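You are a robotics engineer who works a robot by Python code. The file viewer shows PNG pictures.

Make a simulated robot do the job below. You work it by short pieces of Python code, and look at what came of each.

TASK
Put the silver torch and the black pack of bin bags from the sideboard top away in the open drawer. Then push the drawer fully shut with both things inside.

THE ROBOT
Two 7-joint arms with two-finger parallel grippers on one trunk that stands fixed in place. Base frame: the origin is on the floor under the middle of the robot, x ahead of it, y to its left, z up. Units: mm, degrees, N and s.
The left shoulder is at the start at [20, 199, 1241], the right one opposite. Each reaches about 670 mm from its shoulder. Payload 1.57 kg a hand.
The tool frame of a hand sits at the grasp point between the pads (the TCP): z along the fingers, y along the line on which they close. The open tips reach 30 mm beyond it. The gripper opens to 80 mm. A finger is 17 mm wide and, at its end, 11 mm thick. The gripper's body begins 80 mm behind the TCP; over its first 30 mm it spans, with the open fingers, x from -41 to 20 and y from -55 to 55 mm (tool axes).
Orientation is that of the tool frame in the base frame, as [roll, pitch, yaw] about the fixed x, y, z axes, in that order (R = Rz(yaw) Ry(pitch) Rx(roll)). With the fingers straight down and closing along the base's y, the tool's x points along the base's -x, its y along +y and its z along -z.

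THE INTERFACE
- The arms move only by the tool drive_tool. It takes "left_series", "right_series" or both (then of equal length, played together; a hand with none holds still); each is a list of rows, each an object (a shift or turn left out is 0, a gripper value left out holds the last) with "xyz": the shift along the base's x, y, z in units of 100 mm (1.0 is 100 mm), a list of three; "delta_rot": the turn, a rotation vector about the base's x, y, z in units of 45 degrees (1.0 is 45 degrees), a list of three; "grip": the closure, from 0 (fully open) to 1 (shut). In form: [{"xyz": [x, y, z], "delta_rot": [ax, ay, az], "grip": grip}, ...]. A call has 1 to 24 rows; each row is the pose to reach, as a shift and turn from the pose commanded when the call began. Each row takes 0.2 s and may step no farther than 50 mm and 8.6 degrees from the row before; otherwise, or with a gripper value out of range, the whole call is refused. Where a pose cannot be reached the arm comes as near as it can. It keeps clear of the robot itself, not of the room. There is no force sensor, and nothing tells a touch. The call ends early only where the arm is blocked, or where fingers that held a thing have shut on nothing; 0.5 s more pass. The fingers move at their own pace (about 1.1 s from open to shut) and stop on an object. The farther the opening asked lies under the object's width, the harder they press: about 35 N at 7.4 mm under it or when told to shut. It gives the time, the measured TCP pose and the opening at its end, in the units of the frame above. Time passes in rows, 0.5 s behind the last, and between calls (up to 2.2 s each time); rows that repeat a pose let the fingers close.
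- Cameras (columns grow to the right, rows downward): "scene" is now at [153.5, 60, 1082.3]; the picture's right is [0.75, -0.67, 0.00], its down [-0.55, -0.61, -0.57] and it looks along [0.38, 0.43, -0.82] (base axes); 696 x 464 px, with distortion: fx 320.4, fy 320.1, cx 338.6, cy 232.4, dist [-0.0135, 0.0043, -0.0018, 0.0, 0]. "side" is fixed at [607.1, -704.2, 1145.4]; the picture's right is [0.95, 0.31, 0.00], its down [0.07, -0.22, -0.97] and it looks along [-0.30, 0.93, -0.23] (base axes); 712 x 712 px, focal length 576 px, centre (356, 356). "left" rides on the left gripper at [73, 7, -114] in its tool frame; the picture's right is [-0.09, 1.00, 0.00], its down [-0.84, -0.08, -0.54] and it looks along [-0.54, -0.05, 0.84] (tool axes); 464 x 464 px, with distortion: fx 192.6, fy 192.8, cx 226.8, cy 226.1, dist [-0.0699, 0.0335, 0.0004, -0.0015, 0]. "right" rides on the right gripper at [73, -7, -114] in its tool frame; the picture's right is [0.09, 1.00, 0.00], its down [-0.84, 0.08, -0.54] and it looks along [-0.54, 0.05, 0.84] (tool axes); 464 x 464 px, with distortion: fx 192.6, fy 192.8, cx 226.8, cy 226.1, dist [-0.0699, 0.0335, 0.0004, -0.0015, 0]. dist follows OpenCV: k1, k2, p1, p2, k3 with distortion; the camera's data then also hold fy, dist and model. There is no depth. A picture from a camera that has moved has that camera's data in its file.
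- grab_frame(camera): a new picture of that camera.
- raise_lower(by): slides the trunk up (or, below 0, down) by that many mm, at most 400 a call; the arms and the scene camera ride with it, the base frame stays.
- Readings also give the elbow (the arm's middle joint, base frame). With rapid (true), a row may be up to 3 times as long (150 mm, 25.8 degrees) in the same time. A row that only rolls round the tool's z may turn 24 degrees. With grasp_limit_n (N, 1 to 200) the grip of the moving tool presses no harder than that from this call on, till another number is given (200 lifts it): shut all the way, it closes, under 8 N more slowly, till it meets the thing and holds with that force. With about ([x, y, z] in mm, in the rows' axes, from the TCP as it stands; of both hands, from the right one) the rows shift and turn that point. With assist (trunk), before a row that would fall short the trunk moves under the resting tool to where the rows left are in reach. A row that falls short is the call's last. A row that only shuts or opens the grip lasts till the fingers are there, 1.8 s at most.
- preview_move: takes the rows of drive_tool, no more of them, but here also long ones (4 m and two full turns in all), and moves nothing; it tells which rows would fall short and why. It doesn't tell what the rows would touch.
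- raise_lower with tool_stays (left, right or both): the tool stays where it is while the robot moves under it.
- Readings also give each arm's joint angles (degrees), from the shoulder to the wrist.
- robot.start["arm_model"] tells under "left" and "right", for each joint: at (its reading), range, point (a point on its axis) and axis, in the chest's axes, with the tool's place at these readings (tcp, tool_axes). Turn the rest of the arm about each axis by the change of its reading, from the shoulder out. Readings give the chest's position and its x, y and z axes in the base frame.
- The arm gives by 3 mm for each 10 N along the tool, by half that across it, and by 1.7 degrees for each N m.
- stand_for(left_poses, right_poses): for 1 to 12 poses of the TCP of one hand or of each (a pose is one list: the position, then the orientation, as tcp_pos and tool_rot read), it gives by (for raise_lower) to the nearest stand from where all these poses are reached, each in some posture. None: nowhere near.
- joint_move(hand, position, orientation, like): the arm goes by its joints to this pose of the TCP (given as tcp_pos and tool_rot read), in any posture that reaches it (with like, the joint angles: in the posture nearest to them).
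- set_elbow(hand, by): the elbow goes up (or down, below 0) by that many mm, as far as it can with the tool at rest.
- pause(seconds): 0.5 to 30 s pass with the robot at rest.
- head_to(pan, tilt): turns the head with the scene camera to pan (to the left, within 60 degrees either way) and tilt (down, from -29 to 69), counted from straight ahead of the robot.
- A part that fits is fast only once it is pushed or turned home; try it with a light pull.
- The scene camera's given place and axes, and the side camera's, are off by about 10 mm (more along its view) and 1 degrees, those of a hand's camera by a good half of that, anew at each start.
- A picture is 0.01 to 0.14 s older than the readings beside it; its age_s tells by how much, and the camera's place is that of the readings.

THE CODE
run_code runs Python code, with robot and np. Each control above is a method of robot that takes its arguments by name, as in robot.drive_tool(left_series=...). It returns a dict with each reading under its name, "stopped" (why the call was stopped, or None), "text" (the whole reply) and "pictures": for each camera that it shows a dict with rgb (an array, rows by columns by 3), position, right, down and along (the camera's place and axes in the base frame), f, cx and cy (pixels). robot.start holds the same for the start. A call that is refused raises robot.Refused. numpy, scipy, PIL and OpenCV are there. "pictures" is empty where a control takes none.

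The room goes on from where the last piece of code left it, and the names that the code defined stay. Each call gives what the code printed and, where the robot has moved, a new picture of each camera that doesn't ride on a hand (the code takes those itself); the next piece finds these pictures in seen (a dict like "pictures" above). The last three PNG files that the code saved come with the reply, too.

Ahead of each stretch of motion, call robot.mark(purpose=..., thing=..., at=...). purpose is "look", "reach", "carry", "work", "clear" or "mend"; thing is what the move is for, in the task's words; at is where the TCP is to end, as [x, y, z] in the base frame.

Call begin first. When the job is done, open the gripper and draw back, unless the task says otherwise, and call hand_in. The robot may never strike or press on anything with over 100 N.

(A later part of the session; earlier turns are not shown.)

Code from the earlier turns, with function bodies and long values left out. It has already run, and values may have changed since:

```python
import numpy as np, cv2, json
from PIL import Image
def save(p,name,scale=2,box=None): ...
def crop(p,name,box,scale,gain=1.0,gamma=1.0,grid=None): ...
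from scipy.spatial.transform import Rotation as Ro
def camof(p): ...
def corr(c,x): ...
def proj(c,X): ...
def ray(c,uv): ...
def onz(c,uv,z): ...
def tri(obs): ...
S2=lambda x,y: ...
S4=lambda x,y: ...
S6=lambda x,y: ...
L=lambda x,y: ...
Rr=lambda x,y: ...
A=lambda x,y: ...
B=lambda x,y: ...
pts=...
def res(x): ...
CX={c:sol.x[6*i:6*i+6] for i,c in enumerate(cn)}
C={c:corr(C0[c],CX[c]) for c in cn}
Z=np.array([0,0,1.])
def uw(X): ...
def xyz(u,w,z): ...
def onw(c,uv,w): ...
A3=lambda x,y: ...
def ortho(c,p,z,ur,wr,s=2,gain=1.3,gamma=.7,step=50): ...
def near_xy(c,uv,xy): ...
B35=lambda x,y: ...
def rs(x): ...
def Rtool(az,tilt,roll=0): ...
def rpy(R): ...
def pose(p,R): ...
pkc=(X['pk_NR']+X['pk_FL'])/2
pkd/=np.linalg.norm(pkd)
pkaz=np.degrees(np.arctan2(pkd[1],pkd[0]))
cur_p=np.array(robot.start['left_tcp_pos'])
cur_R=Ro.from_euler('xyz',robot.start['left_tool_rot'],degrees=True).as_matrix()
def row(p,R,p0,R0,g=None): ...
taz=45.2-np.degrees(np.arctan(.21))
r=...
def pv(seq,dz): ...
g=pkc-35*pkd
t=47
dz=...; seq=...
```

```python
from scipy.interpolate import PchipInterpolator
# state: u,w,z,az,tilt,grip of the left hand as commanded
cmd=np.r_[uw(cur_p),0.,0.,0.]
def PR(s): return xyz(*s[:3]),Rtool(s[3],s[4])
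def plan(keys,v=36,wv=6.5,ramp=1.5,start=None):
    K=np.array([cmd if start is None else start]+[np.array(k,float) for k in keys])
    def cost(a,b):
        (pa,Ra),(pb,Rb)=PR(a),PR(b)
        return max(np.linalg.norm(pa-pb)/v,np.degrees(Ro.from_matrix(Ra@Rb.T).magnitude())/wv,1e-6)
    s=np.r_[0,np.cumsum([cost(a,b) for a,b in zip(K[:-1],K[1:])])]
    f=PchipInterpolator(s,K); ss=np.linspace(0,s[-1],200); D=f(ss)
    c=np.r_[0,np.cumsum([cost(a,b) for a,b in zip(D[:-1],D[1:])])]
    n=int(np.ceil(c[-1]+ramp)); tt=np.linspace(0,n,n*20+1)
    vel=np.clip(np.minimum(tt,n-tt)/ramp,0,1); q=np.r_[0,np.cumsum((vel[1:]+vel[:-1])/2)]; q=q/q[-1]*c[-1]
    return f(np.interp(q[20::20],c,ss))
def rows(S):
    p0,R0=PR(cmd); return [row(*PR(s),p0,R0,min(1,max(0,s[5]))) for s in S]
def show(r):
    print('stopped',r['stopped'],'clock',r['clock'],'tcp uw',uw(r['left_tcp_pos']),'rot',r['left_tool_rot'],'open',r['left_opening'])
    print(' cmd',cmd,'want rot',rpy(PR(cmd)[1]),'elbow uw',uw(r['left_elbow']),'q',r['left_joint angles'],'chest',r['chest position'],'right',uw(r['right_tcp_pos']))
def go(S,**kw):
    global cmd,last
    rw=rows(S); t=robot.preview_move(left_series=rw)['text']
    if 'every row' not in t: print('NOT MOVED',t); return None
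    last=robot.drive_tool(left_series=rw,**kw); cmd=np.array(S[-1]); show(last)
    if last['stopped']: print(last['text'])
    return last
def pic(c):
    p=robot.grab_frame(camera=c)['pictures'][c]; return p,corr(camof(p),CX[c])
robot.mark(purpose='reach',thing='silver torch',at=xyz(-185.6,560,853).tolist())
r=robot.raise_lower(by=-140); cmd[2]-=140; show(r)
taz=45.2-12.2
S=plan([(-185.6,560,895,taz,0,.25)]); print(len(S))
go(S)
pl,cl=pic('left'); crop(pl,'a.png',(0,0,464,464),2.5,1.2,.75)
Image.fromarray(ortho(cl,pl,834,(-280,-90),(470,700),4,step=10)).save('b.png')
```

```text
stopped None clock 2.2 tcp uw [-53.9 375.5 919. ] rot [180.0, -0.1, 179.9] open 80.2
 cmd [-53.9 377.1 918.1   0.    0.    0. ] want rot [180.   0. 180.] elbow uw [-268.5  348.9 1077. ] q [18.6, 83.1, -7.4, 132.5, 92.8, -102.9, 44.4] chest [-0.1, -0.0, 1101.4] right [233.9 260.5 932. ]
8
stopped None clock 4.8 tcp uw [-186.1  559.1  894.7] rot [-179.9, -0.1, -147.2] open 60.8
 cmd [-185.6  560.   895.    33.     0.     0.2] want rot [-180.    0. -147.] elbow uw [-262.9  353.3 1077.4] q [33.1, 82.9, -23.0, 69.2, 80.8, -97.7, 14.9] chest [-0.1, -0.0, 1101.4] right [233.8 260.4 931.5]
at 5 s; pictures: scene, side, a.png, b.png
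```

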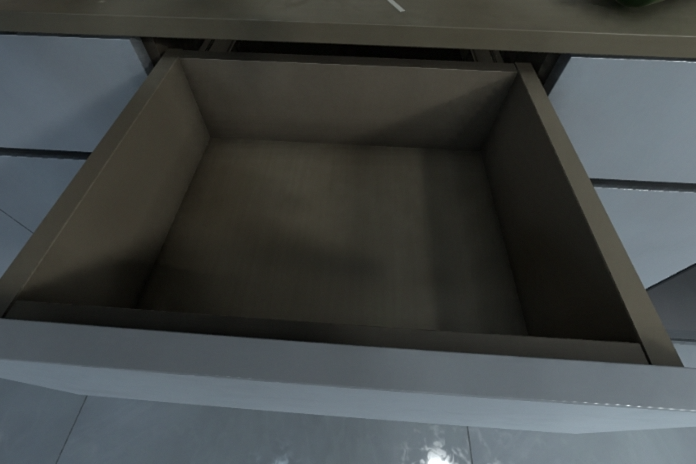

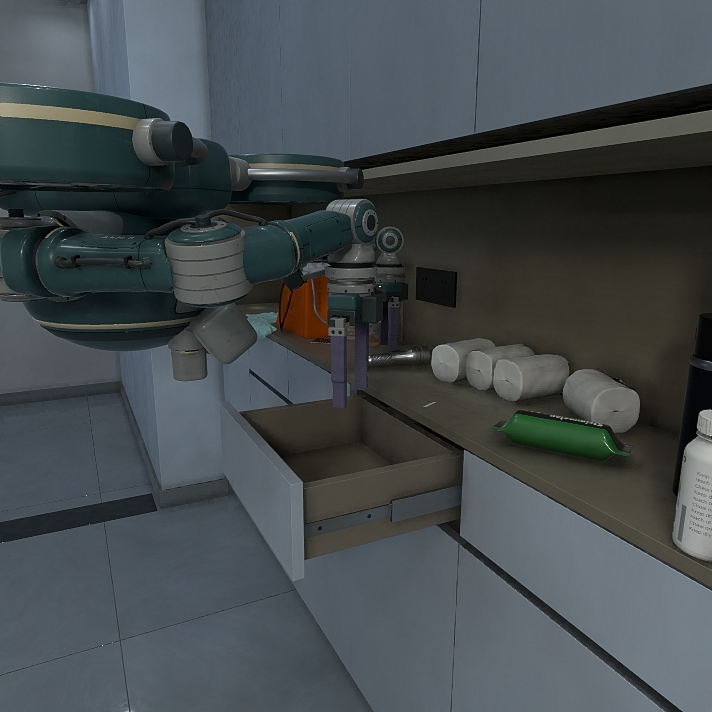

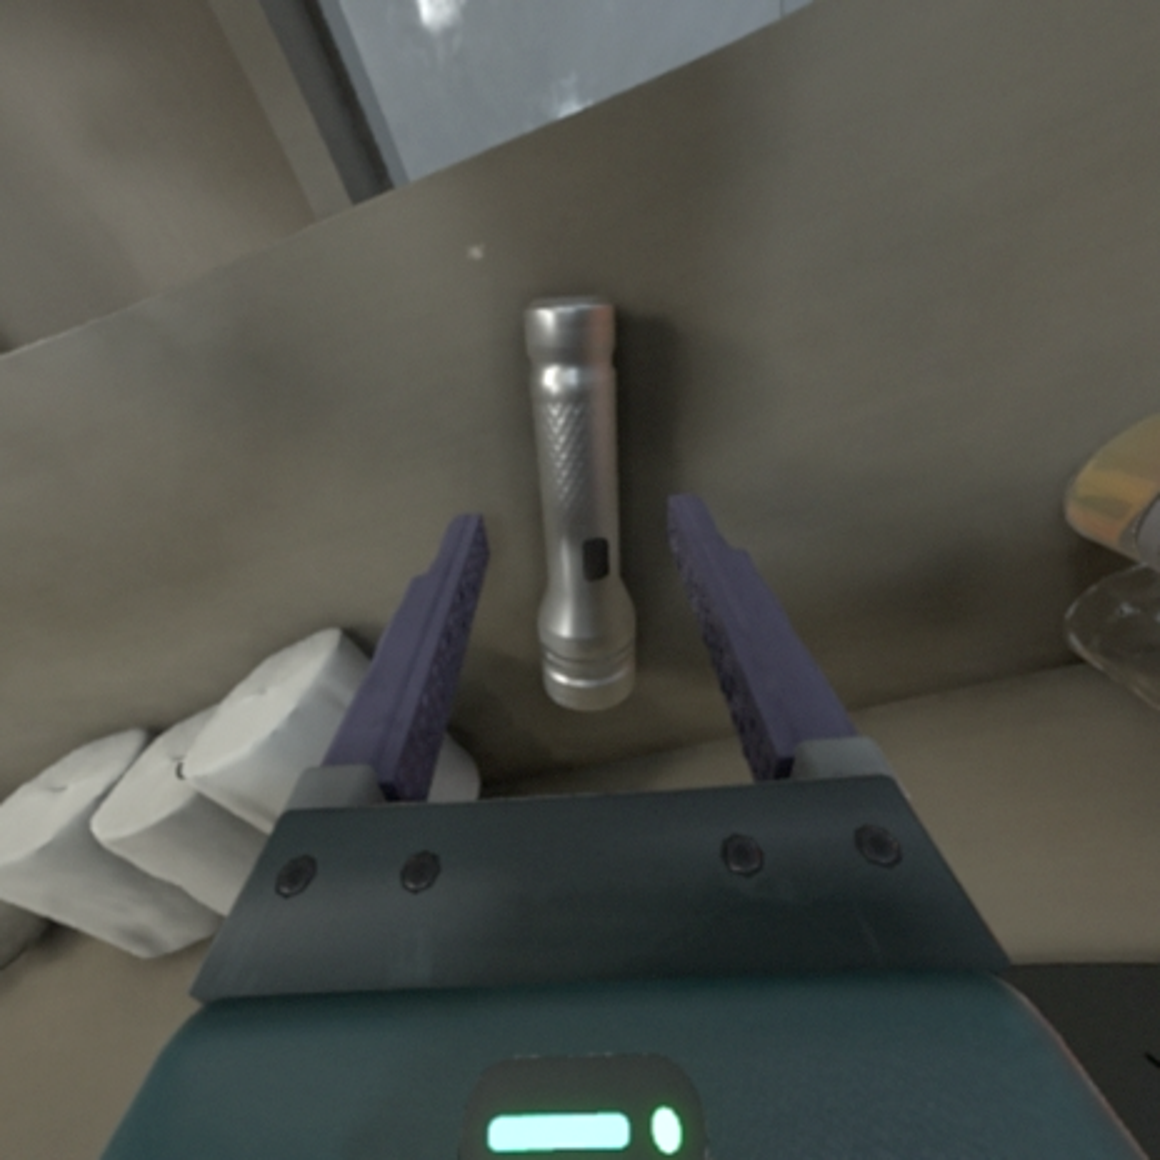

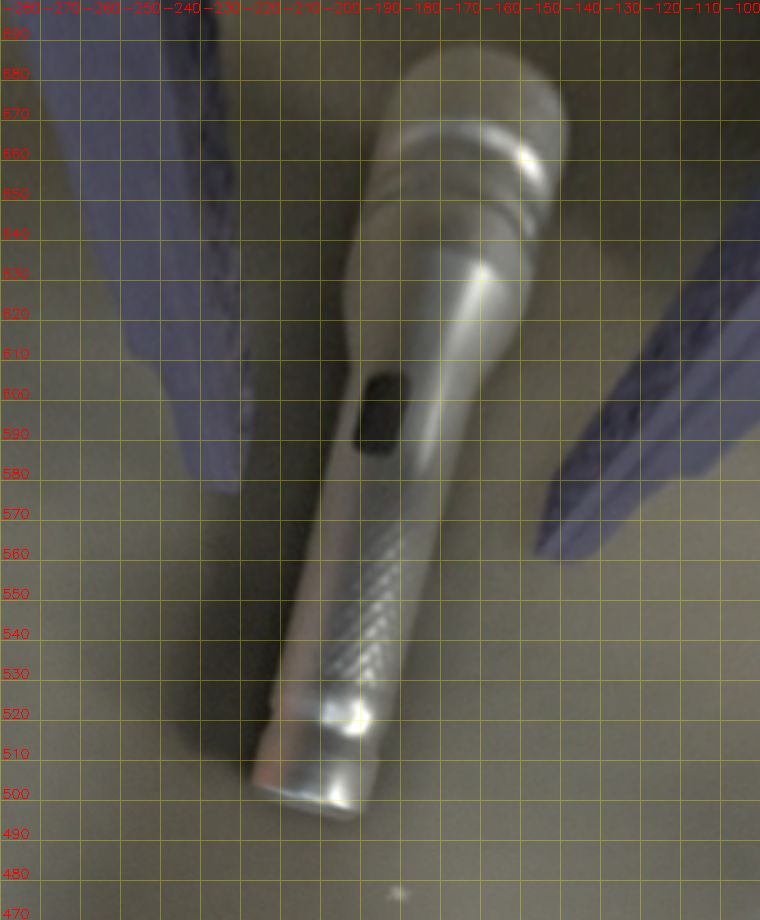

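```python
print('crumb',uw(tri([(cl,(476/2.5,252/2.5)),(C['left'],L(1030,541)[1])])),uw(tri([(cl,(476/2.5,252/2.5)),(C['scene'],S4(668,505)[1])])),uw(tri([(cl,(476/2.5,252/2.5)),(C['side'],A(775,357)[1])])))
ps1,cs1=pic('scene')
print('floor BL',uw(tri([(cs1,(211,138)),(C['scene'],S4(952,826)[1]),(C['side'],A(806,708)[1]),(C['right'],Rr(1012,425)[1])])))
S=plan([(-186.2,561,853,taz,0,.25)],v=20)
S=np.vstack([S,np.r_[S[-1][:5],1.]])
go(S,grasp_limit_n=30)
pl,cl=pic('left'); crop(pl,'a.png',(0,0,464,464),2,1.2,.75)
```

```text
crumb [-176.8  475.4  813.2] [-177.1  475.8  816. ] [-177.6  475.7  816.6]
floor BL [-113.2  459.4  676.1]
stopped None clock 7.4 tcp uw [-186.3  560.3  853.1] rot [179.9, -0.2, -147.2] open 29.5
 cmd [-186.2  561.   853.    33.     0.     1. ] want rot [-180.    0. -147.] elbow uw [-259.7  349.5 1069.7] q [26.8, 81.4, -24.9, 67.8, 82.0, -89.3, 14.4] chest [-0.1, -0.0, 1101.4] right [233.3 260.1 931.5]
at 7 s; pictures: scene, side, a.png
```

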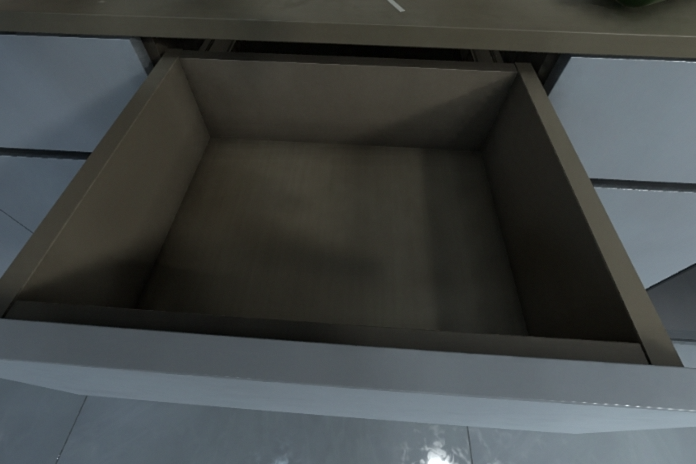

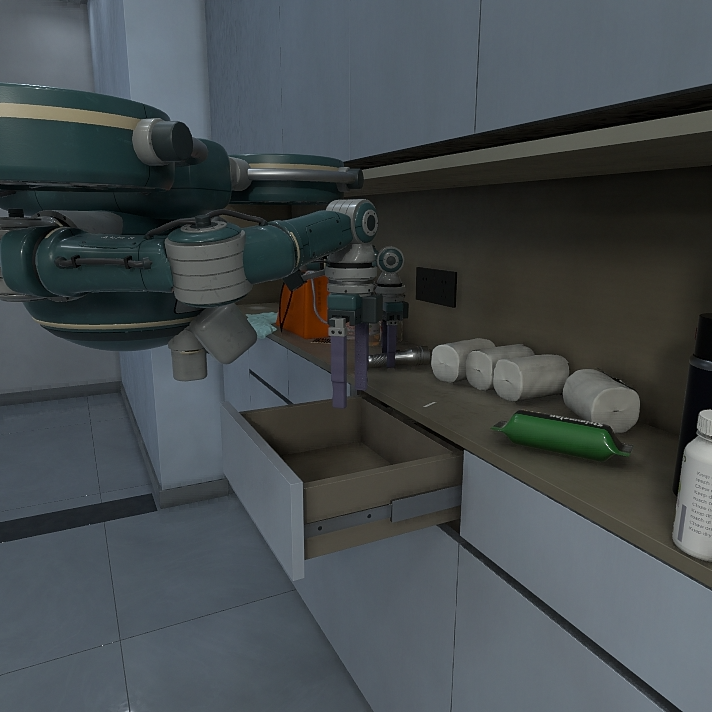

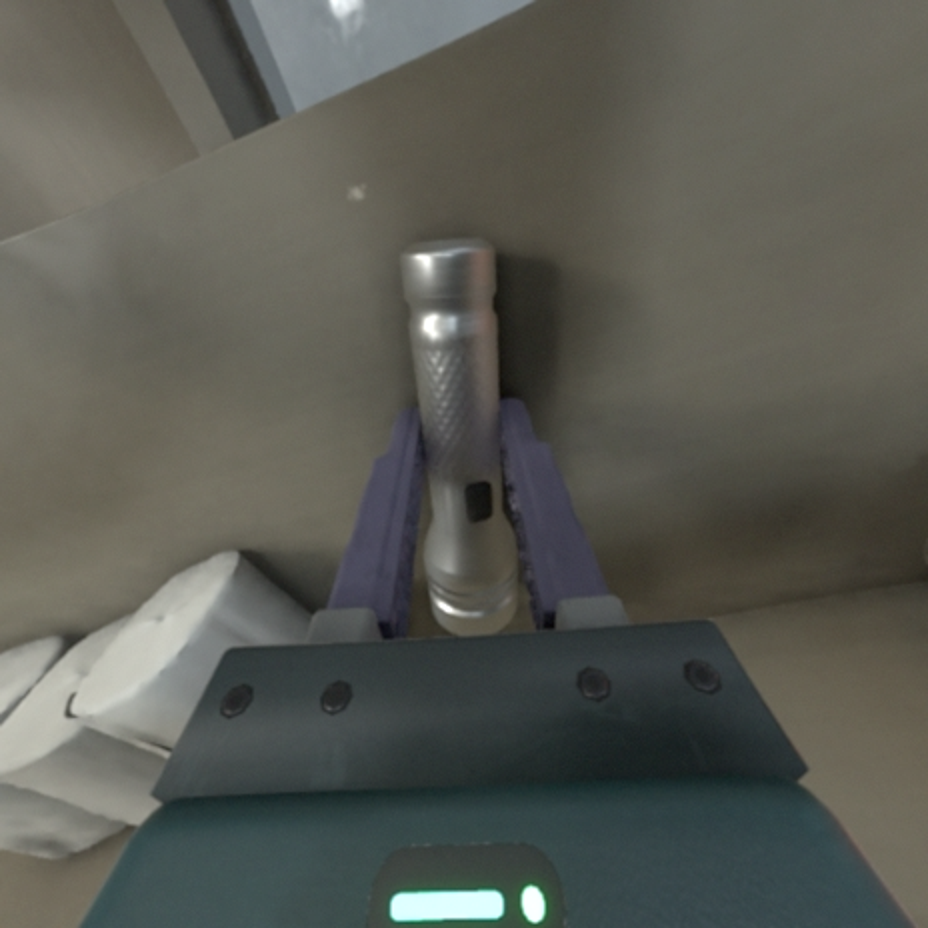

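```python
robot.mark(purpose='carry',thing='silver torch',at=xyz(10,272,714.5).tolist())
S=plan([(-184,550,888,taz,0,1),(-125,450,890,8,0,1),(-5,330,868,-38,0,1),(10,285,790,-44.8,0,1),(10,272,714.5,-44.8,0,1)],ramp=2.5); print(len(S)); print(S)
go(S)
pl,cl=pic('left'); crop(pl,'a.png',(0,0,464,464),2,1.2,.75)
ps,cs=pic('scene'); crop(ps,'b.png',(0,0,696,464),2,1.3,.7)
```

```text
20
[[-186.1  559.7  859.8   33.     0.     1. ]
 [-185.2  555.   880.1   33.     0.     1. ]
 [-175.1  528.9  889.    29.9    0.     1. ]
 [-160.7  503.4  889.6   23.7    0.     1. ]
 [-146.7  481.1  889.9   17.4    0.     1. ]
 [-132.5  460.2  890.    11.1    0.     1. ]
 [-117.2  440.4  889.9    4.9    0.     1. ]
 [-101.1  423.6  889.3   -1.4    0.     1. ]
 [ -84.6  408.8  888.    -7.7    0.     1. ]
 [ -67.9  394.9  886.1  -13.9    0.     1. ]
 [ -51.1  381.2  883.6  -20.2    0.     1. ]
 [ -34.4  366.7  880.   -26.4    0.     1. ]
 [ -18.   349.8  875.   -32.7    0.     1. ]
 [  -3.1  325.7  865.5  -38.9    0.     1. ]
 [   4.8  305.5  838.7  -42.4    0.     1. ]
 [   9.2  290.9  807.6  -44.4    0.     1. ]
 [  10.   280.9  774.4  -44.8    0.     1. ]
 [  10.   274.4  742.1  -44.8    0.     1. ]
 [  10.   272.3  721.4  -44.8    0.     1. ]
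 [  10.   272.   714.5  -44.8    0.     1. ]]
stopped None clock 12.4 tcp uw [ 11.8 270.5 714.9] rot [-179.8, -0.2, 135.2] open 29.4
 cmd [ 10.  272.  714.5 -44.8   0.    1. ] want rot [-180.     0.   135.2] elbow uw [-199.8  334.3  953. ] q [22.9, 53.5, -63.8, 127.2, 42.7, -86.6, 21.2] chest [-0.2, -0.1, 1101.5] right [233.2 259.8 931.4]
at 12 s; pictures: scene, side, a.png, b.png
```

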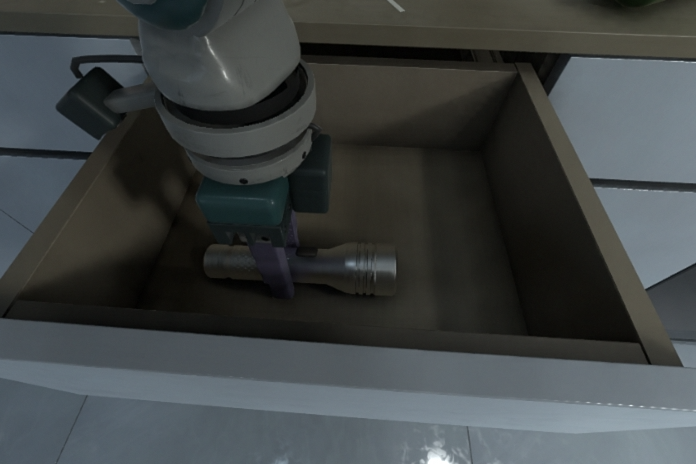

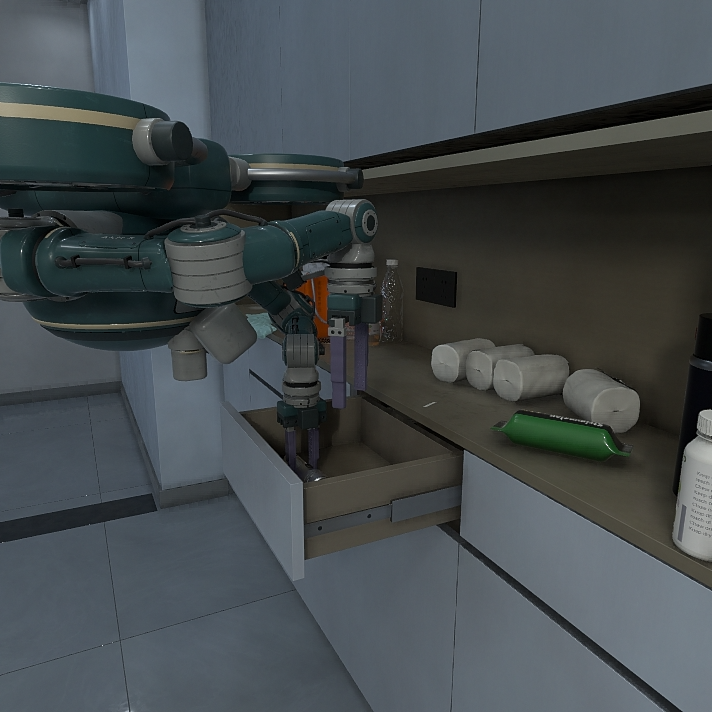

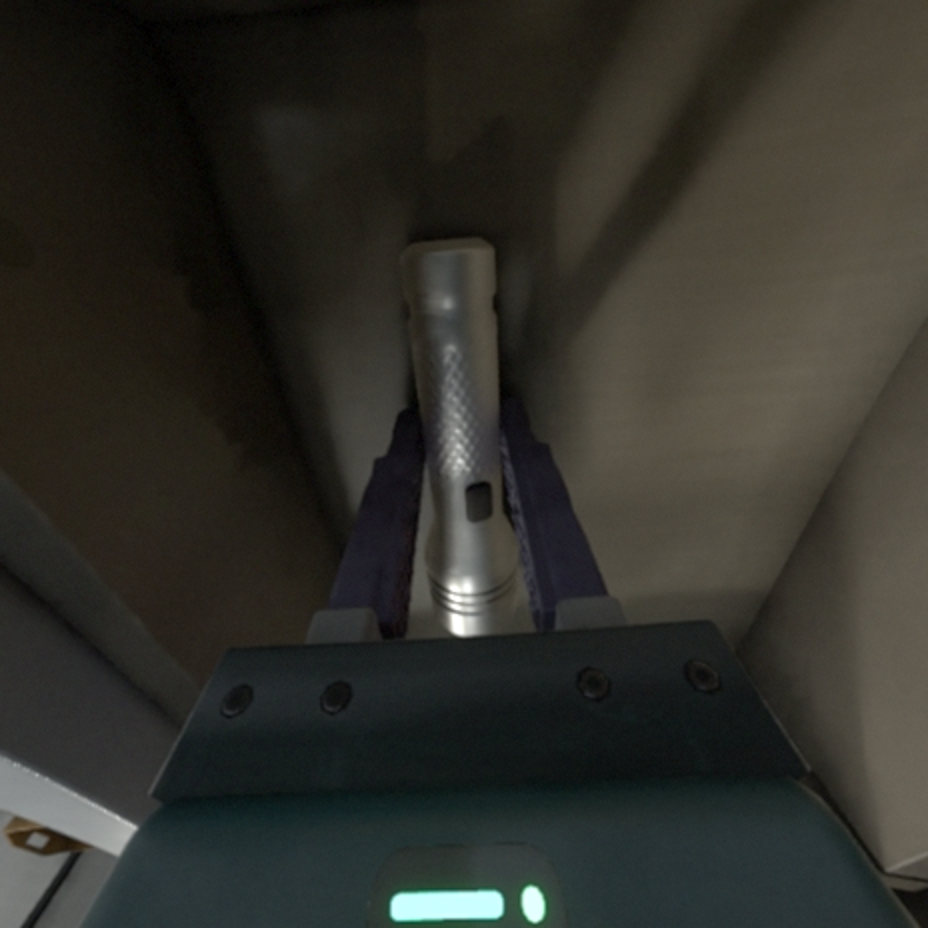

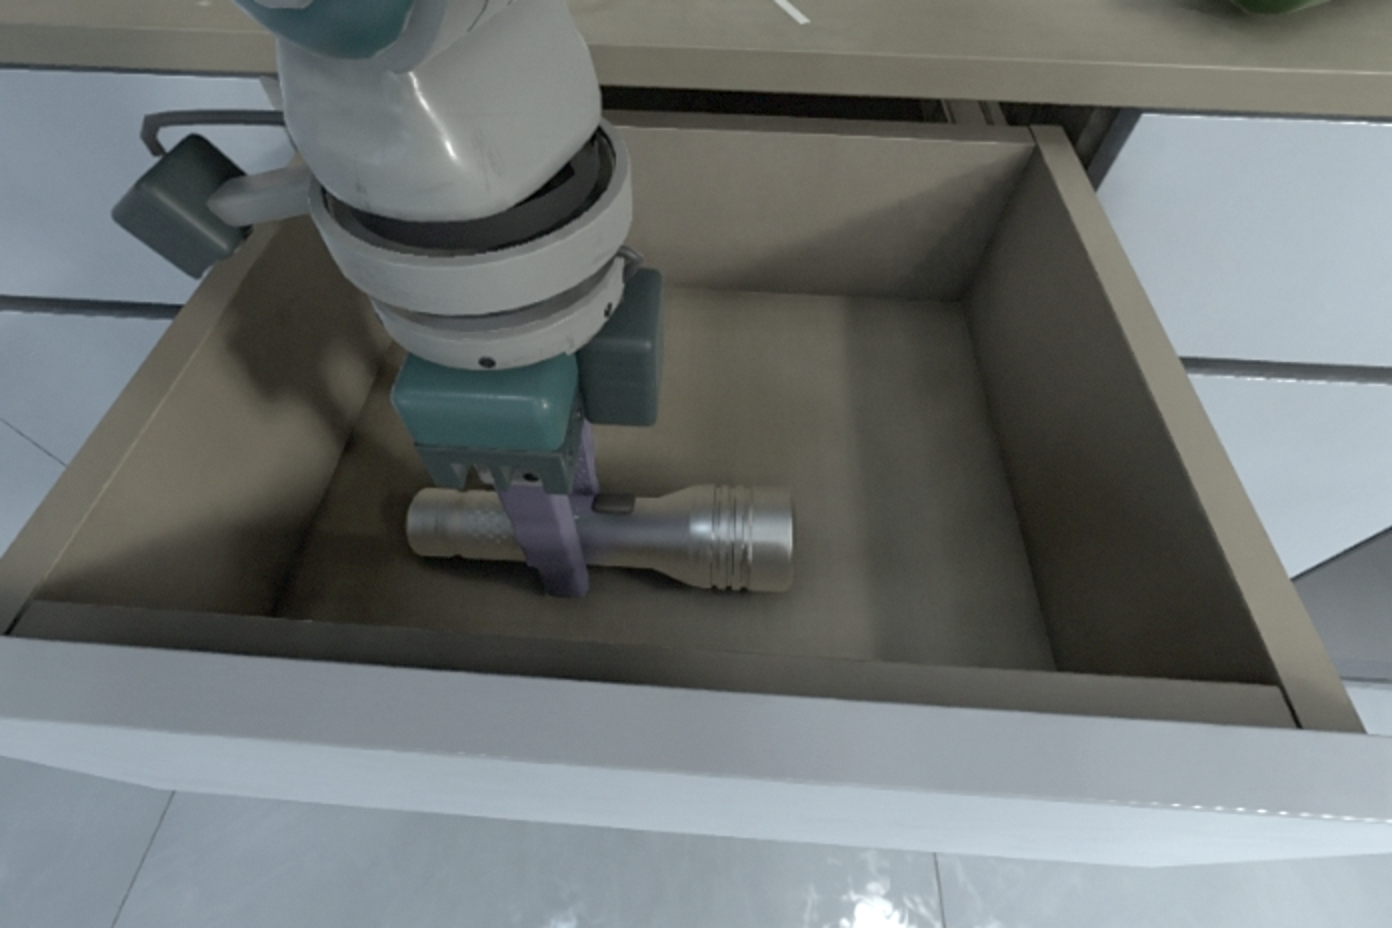

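```python
robot.mark(purpose='clear',thing='silver torch',at=xyz(12,278,775).tolist())
s0=np.r_[cmd[:5],.28]
S=np.vstack([s0,plan([(12,278,775,-44.8,0,.28)],start=s0,ramp=1.0)])
go(S)
G=uw(pkc-33*pkd); D=uw(pkd); print(G,D)
robot.mark(purpose='reach',thing='black pack of bin bags',at=xyz(G[0],G[1],851).tolist())
a=G-130*D; b=G-30*D
S=plan([(55,340,860,-35,8,.1),(a[0],a[1],908,pkaz,30,0),(b[0],b[1],905,pkaz,42,0)]); print(len(S))
go(S)
pl,cl=pic('left'); crop(pl,'a.png',(0,0,464,464),2.5,1.2,.75)
Image.fromarray(ortho(cl,pl,866,(240,500),(430,640),4,step=50)).save('b.png')
```

```text
stopped None clock 14.3 tcp uw [ 12.8 276.4 774.9] rot [-179.8, -0.1, 135.2] open 57.2
 cmd [ 12.  278.  775.  -44.8   0.    0.3] want rot [-180.     0.   135.2] elbow uw [-196.4  348.7  973.1] q [29.2, 56.5, -57.7, 137.0, 53.8, -96.3, 24.3] chest [-0.1, -0.0, 1101.5] right [233.1 259.8 931.5]
[336.  518.1 843.3] [0.9 0.5 0. ]
14
stopped None clock 17.6 tcp uw [310.7 500.3 904.8] rot [180.0, 41.8, 166.3] open 79.0
 cmd [310.4 502.6 905.  -13.6  42.    0. ] want rot [180.   42.  166.4] elbow uw [ -17.2  351.5 1016. ] q [64.7, 19.0, -47.7, 63.2, 40.5, -65.3, 17.0] chest [-0.1, -0.0, 1101.6] right [233.1 259.8 931.5]
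at 18 s; pictures: scene, side, a.png, b.png
```

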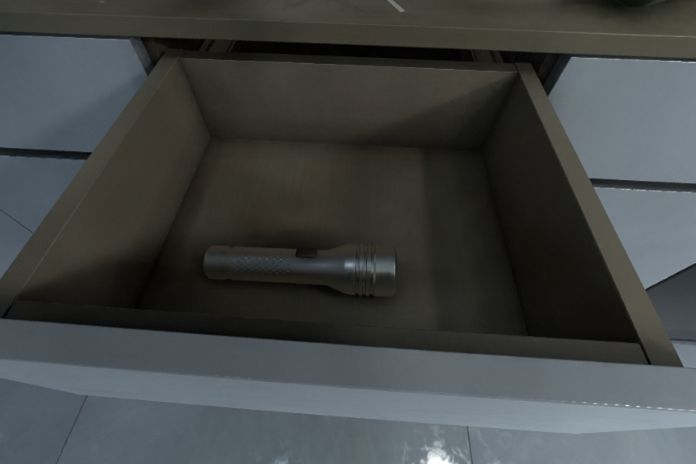

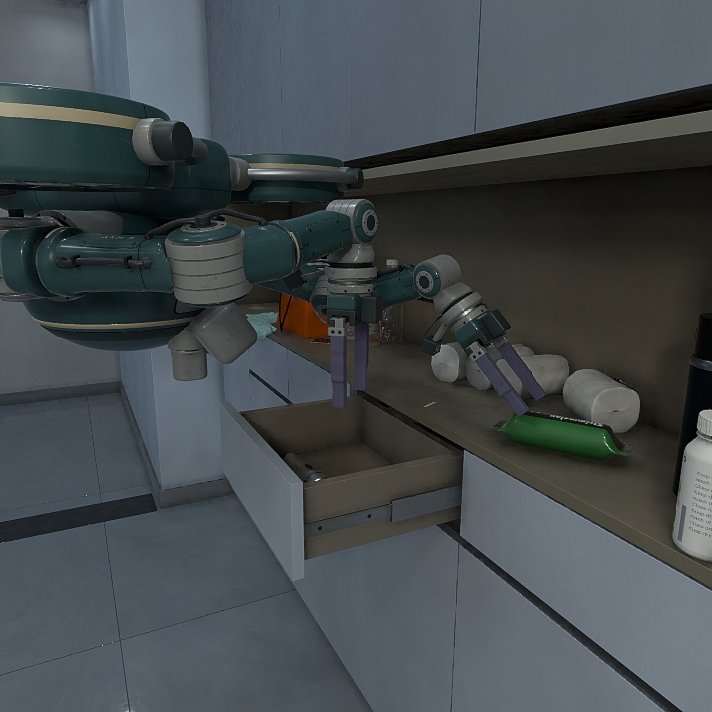

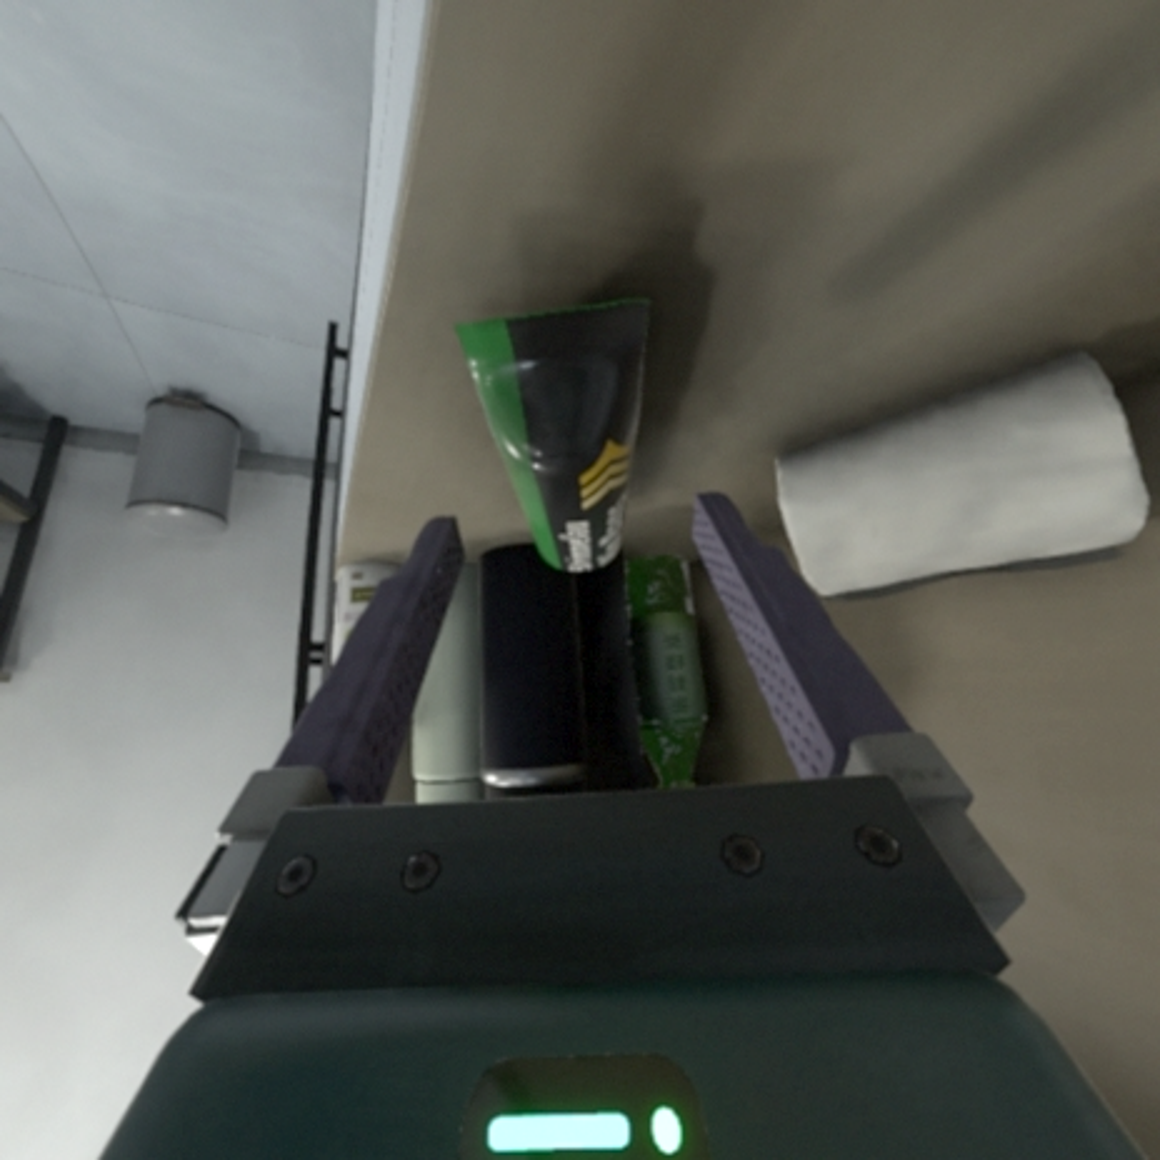

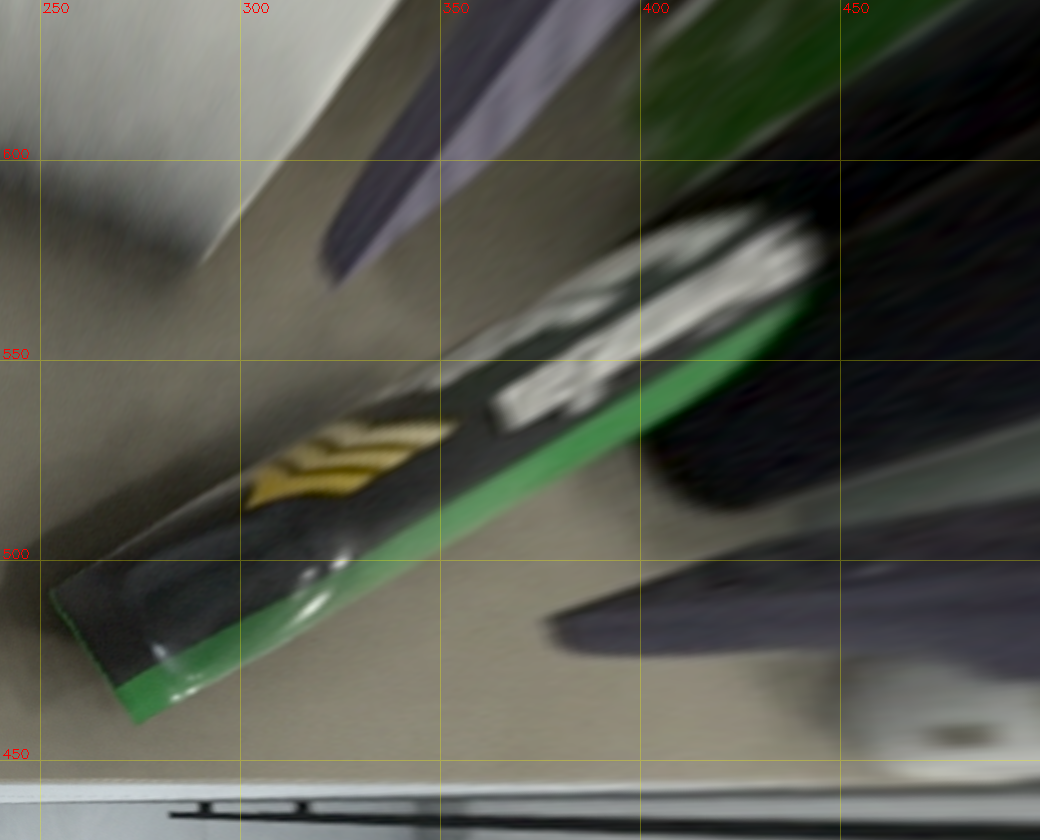

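```python
NL=tri([(cl,(455/2.5,327/2.5))]+[(C[c],uv) for c,uv in pts['pk_NL']]); FL=tri([(cl,(651/2.5,298/2.5))]+[(C[c],uv) for c,uv in pts['pk_FL']])
print(uw(NL),uw(FL)); 
nl=onz(cl,(455/2.5,327/2.5),843); fl=onz(cl,(651/2.5,298/2.5),843); print(uw(nl),uw(fl))
lat=np.cross(Z,pkd); print('lateral offset of near end',((nl+fl)/2-pkc)@lat,'along',((nl+fl)/2-pkc)@pkd)
# unwrap the top of the pack
al=np.arange(85,-85,-.15); an=np.radians(np.arange(-60,95,.35)); aa,nn=np.meshgrid(al,an)
Xs=pkc+aa.reshape(-1,1)*pkd+25*np.sin(nn).reshape(-1,1)*lat+25*np.cos(nn).reshape(-1,1)*Z
ims=[]
acc=np.mean([np.asarray(robot.grab_frame(camera='left')['pictures']['left']['rgb']).astype(float) for i in range(3)],0).astype(np.uint8)
pr,cr=pic('right')
for c,a in [(cl,acc),(cr,np.asarray(pr['rgb']).astype(np.uint8))]:
    m=(proj(c,Xs)-.5).reshape(len(an),len(al),2).astype(np.float32); ims.append(cv2.remap(a,m[...,0],m[...,1],cv2.INTER_CUBIC))
Image.fromarray(np.vstack(ims)).save('a.png')
for off in (22,26,30):
  for t in (44,47):
    Gx=uw(pkc-off*pkd); print(off,t,robot.preview_move(left_series=rows(plan([(Gx[0],Gx[1],851,pkaz,t,0)],v=20)))['text'][:150])
```

```text
[296.8 465.5 844.7] [270.7 506.5 842.2]
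[299.  465.2 843. ] [269.3 508.6 843. ]
lateral offset of near end 0.18722093002617982 along -93.53233479118838
22 44 every row is in reach
22 47 every row is in reach
26 44 every row is in reach
26 47 every row is in reach
30 44 every row is in reach
30 47 every row is in reach
at 18 s; pictures: scene, side, a.png
```

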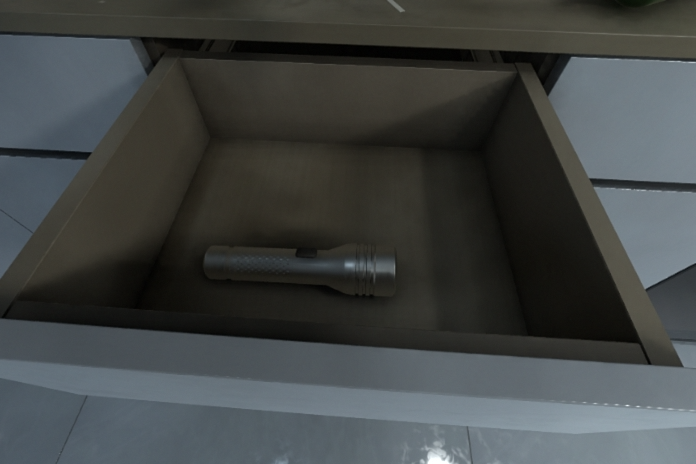

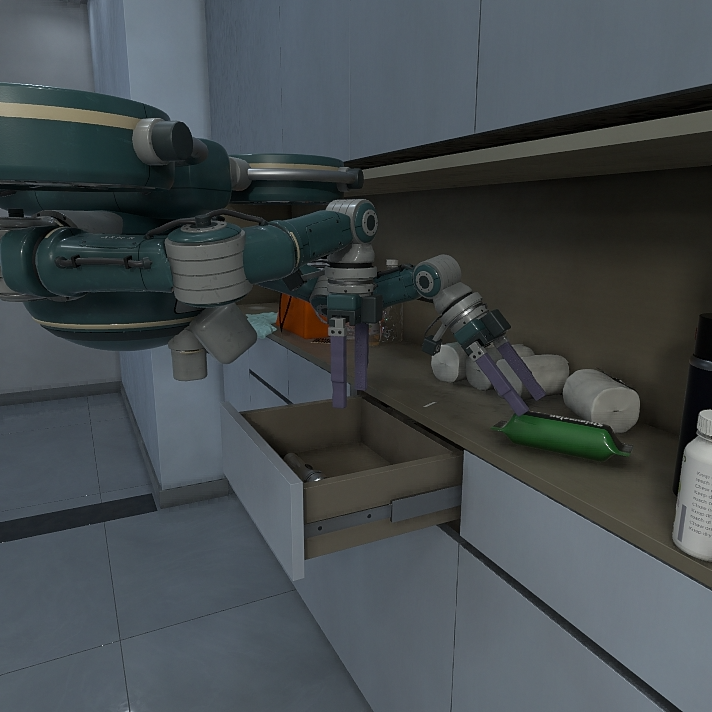

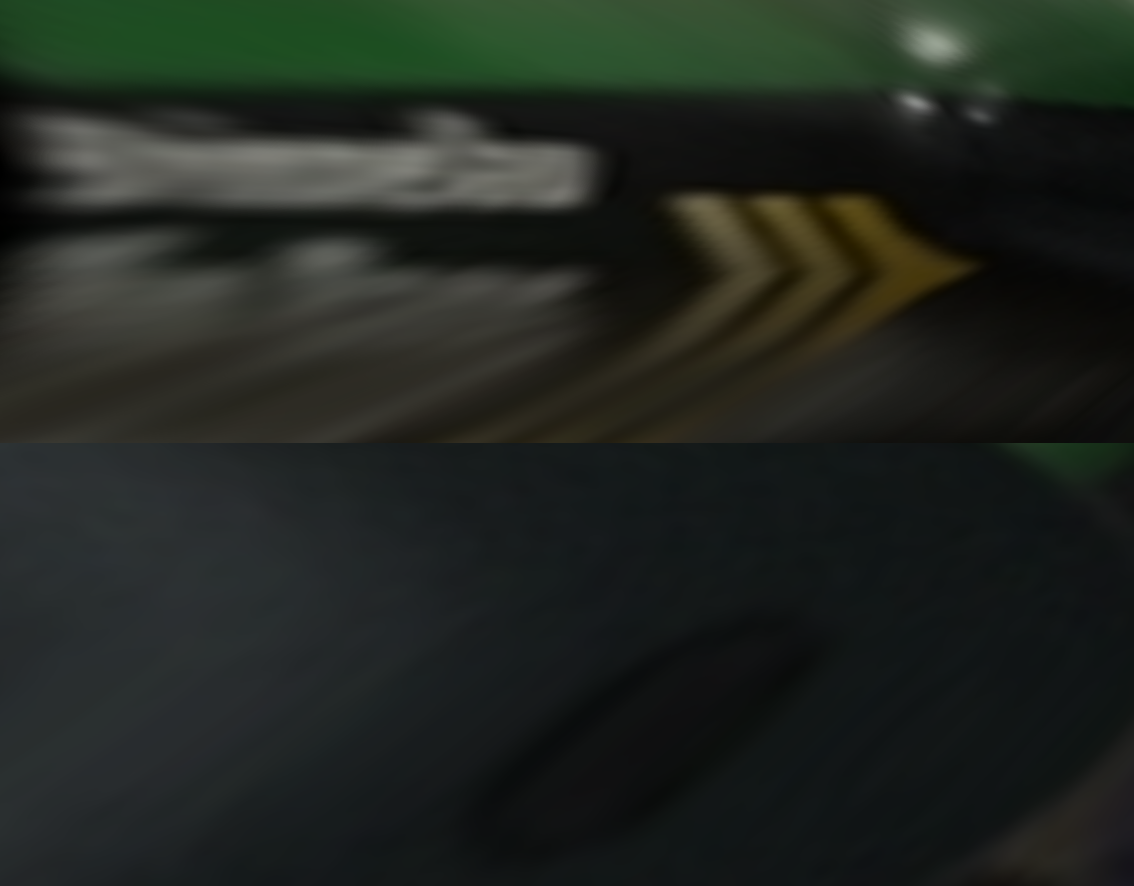

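```python
G=uw(pkc-24*pkd+1.5*lat)
robot.mark(purpose='reach',thing='black pack of bin bags',at=xyz(G[0],G[1],851).tolist())
S=plan([(G[0],G[1],851,pkaz,46,0)],v=22)
S=np.vstack([S,np.r_[S[-1][:5],1.]])
go(S,grasp_limit_n=25)
pl,cl=pic('left'); crop(pl,'a.png',(0,0,464,464),2,1.2,.75)
psd,csd=pic('side'); crop(psd,'b.png',(380,250,680,500),4,1.3,.8)
```

```text
stopped None clock 21.5 tcp uw [344.3 522.2 850.5] rot [-179.6, 46.2, 166.6] open 19.5
 cmd [343.  524.1 851.  -13.6  46.    1. ] want rot [180.   46.  166.4] elbow uw [  29.4  319.9 1025.5] q [67.2, 5.9, -46.7, 29.1, 43.1, -41.3, 2.1] chest [-0.1, -0.1, 1101.5] right [233.1 259.8 931.5]
at 22 s; pictures: scene, side, a.png, b.png
```

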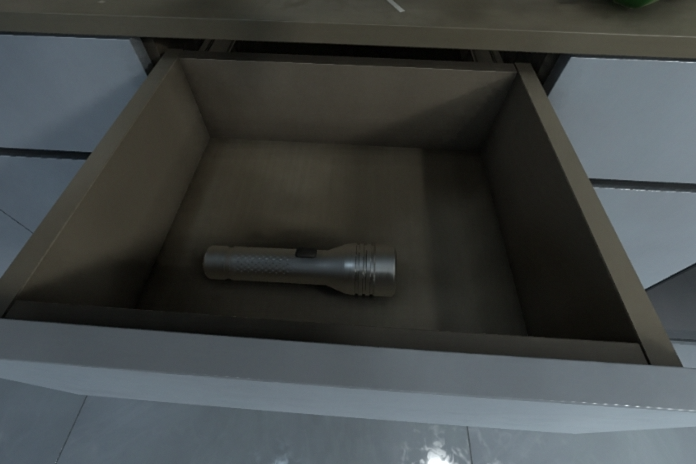

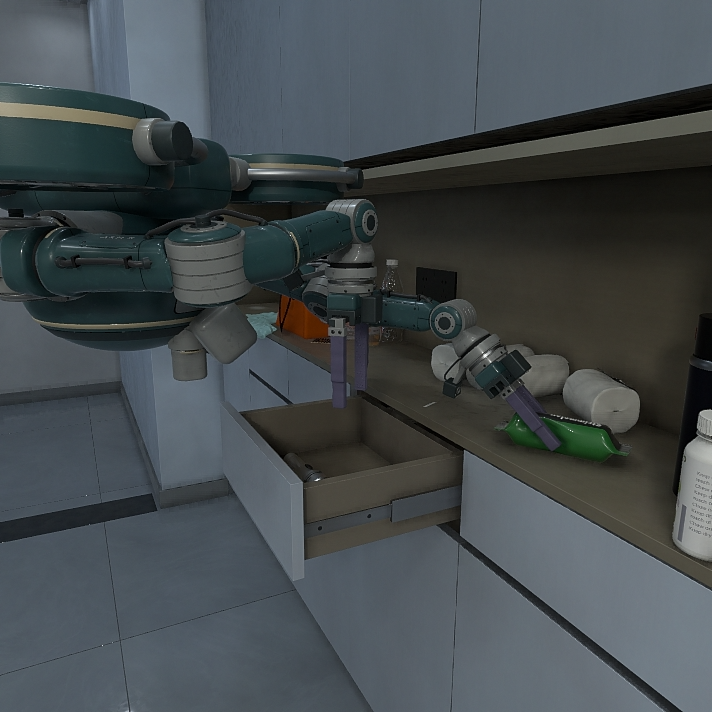

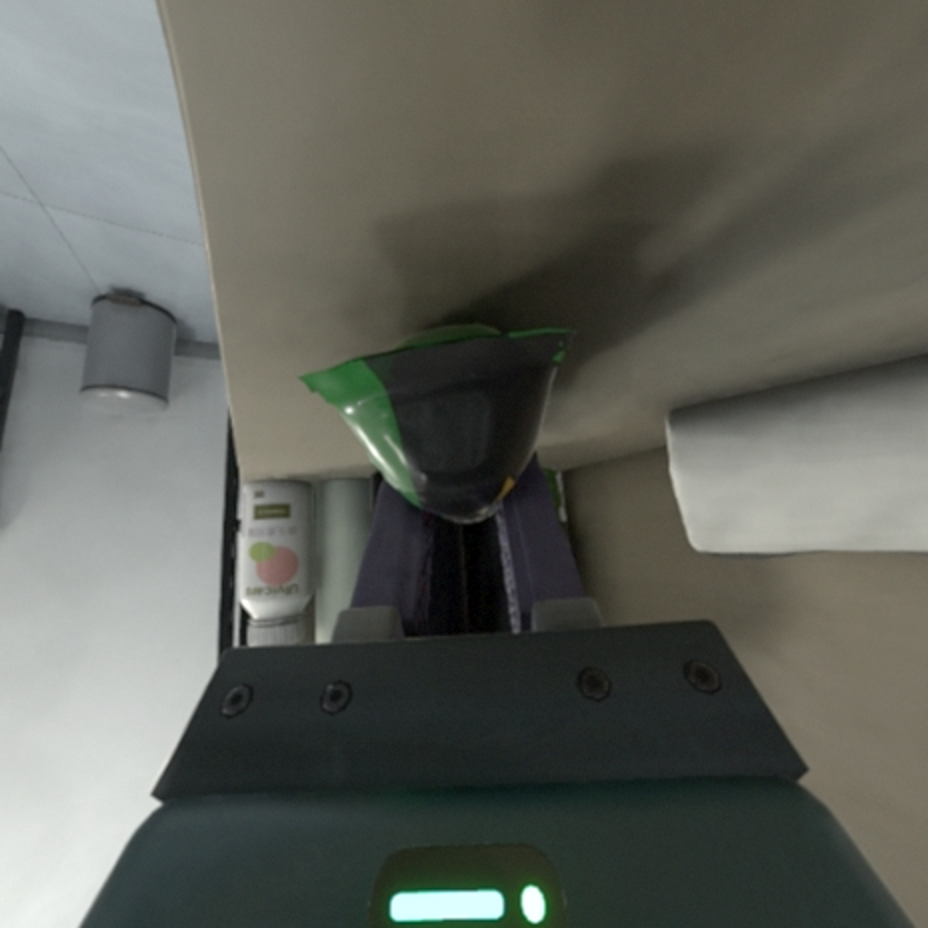

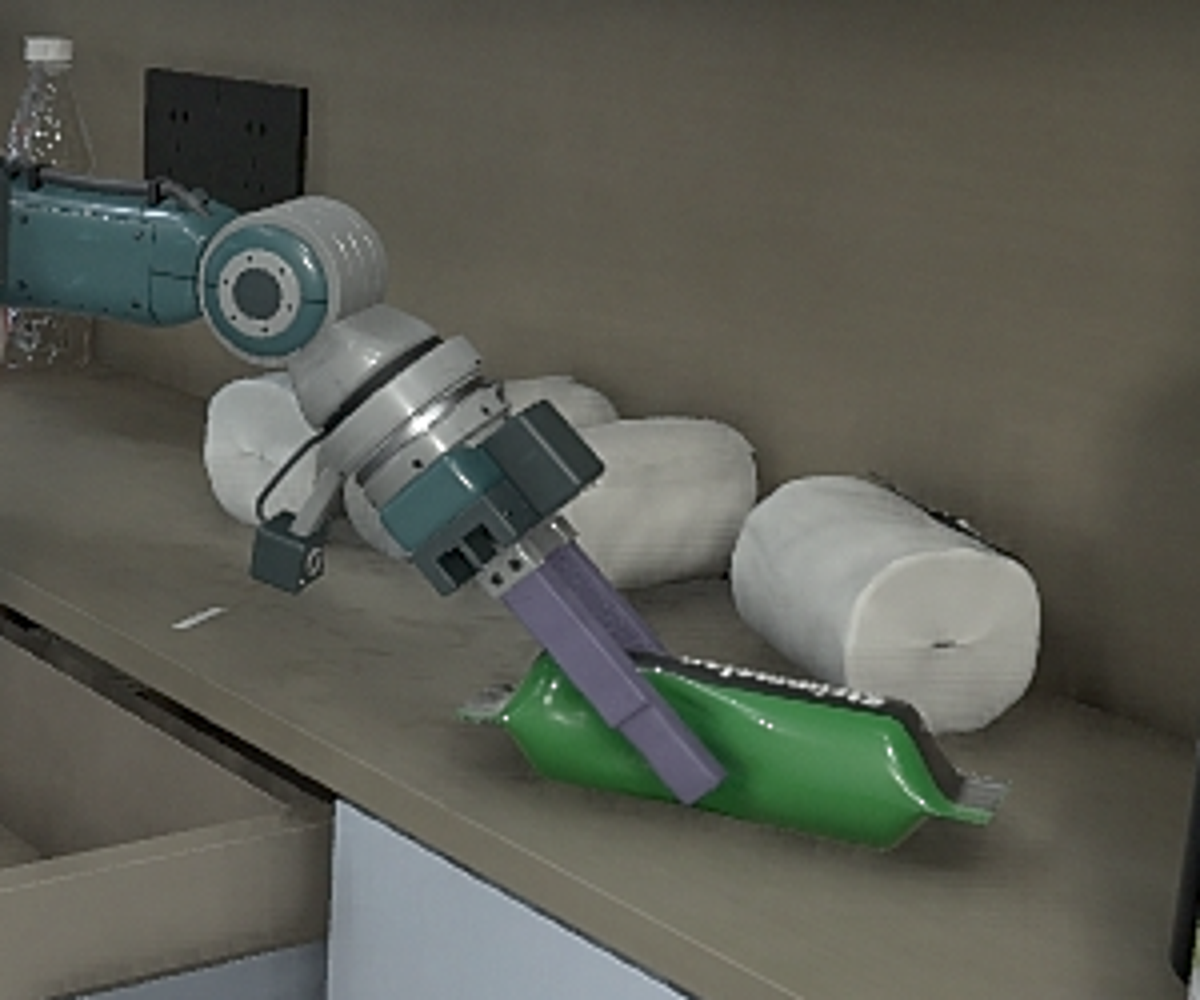

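```python
robot.mark(purpose='carry',thing='black pack of bin bags',at=xyz(77,372,712.5).tolist())
a=G-22*D
S=plan([(a[0],a[1],886,pkaz,46,1),(200,425,890,-28,46,1),(84,373,858,-44,46,1),(77,372,790,-44.8,46,1),(77,372,712.5,-44.8,46,1)],ramp=2.5); print(len(S)); print(S)
go(S,grasp_limit_n=15)
pl,cl=pic('left'); crop(pl,'a.png',(0,0,464,464),2,1.2,.75)
ps,cs=pic('scene'); crop(ps,'b.png',(0,0,696,464),2,1.3,.7)
```

```text
16
[[340.6 522.7 857.5 -13.6  46.    1. ]
 [332.9 518.1 876.6 -13.6  46.    1. ]
 [308.6 501.9 887.4 -14.3  46.    1. ]
 [280.5 480.8 888.8 -17.1  46.    1. ]
 [252.4 459.6 889.5 -20.8  46.    1. ]
 [223.6 439.4 889.9 -24.9  46.    1. ]
 [193.4 421.4 889.9 -28.8  46.    1. ]
 [162.  405.9 886.8 -33.1  46.    1. ]
 [130.4 391.6 880.8 -37.5  46.    1. ]
 [ 99.5 378.5 870.5 -41.9  46.    1. ]
 [ 80.9 372.5 844.3 -44.4  46.    1. ]
 [ 77.6 372.1 809.2 -44.7  46.    1. ]
 [ 77.  372.  774.1 -44.8  46.    1. ]
 [ 77.  372.  740.6 -44.8  46.    1. ]
 [ 77.  372.  719.5 -44.8  46.    1. ]
 [ 77.  372.  712.5 -44.8  46.    1. ]]
stopped None clock 25.8 tcp uw [ 76.7 368.9 712.6] rot [-179.9, 46.1, 135.4] open 17.2
 cmd [ 77.  372.  712.5 -44.8  46.    1. ] want rot [180.   46.  135.2] elbow uw [-246.8  334.1  996. ] q [13.1, 67.1, -58.9, 103.0, 71.5, -11.3, -22.9] chest [-0.2, -0.1, 1101.1] right [233.1 259.8 931.5]
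at 26 s; pictures: scene, side, a.png, b.png
```

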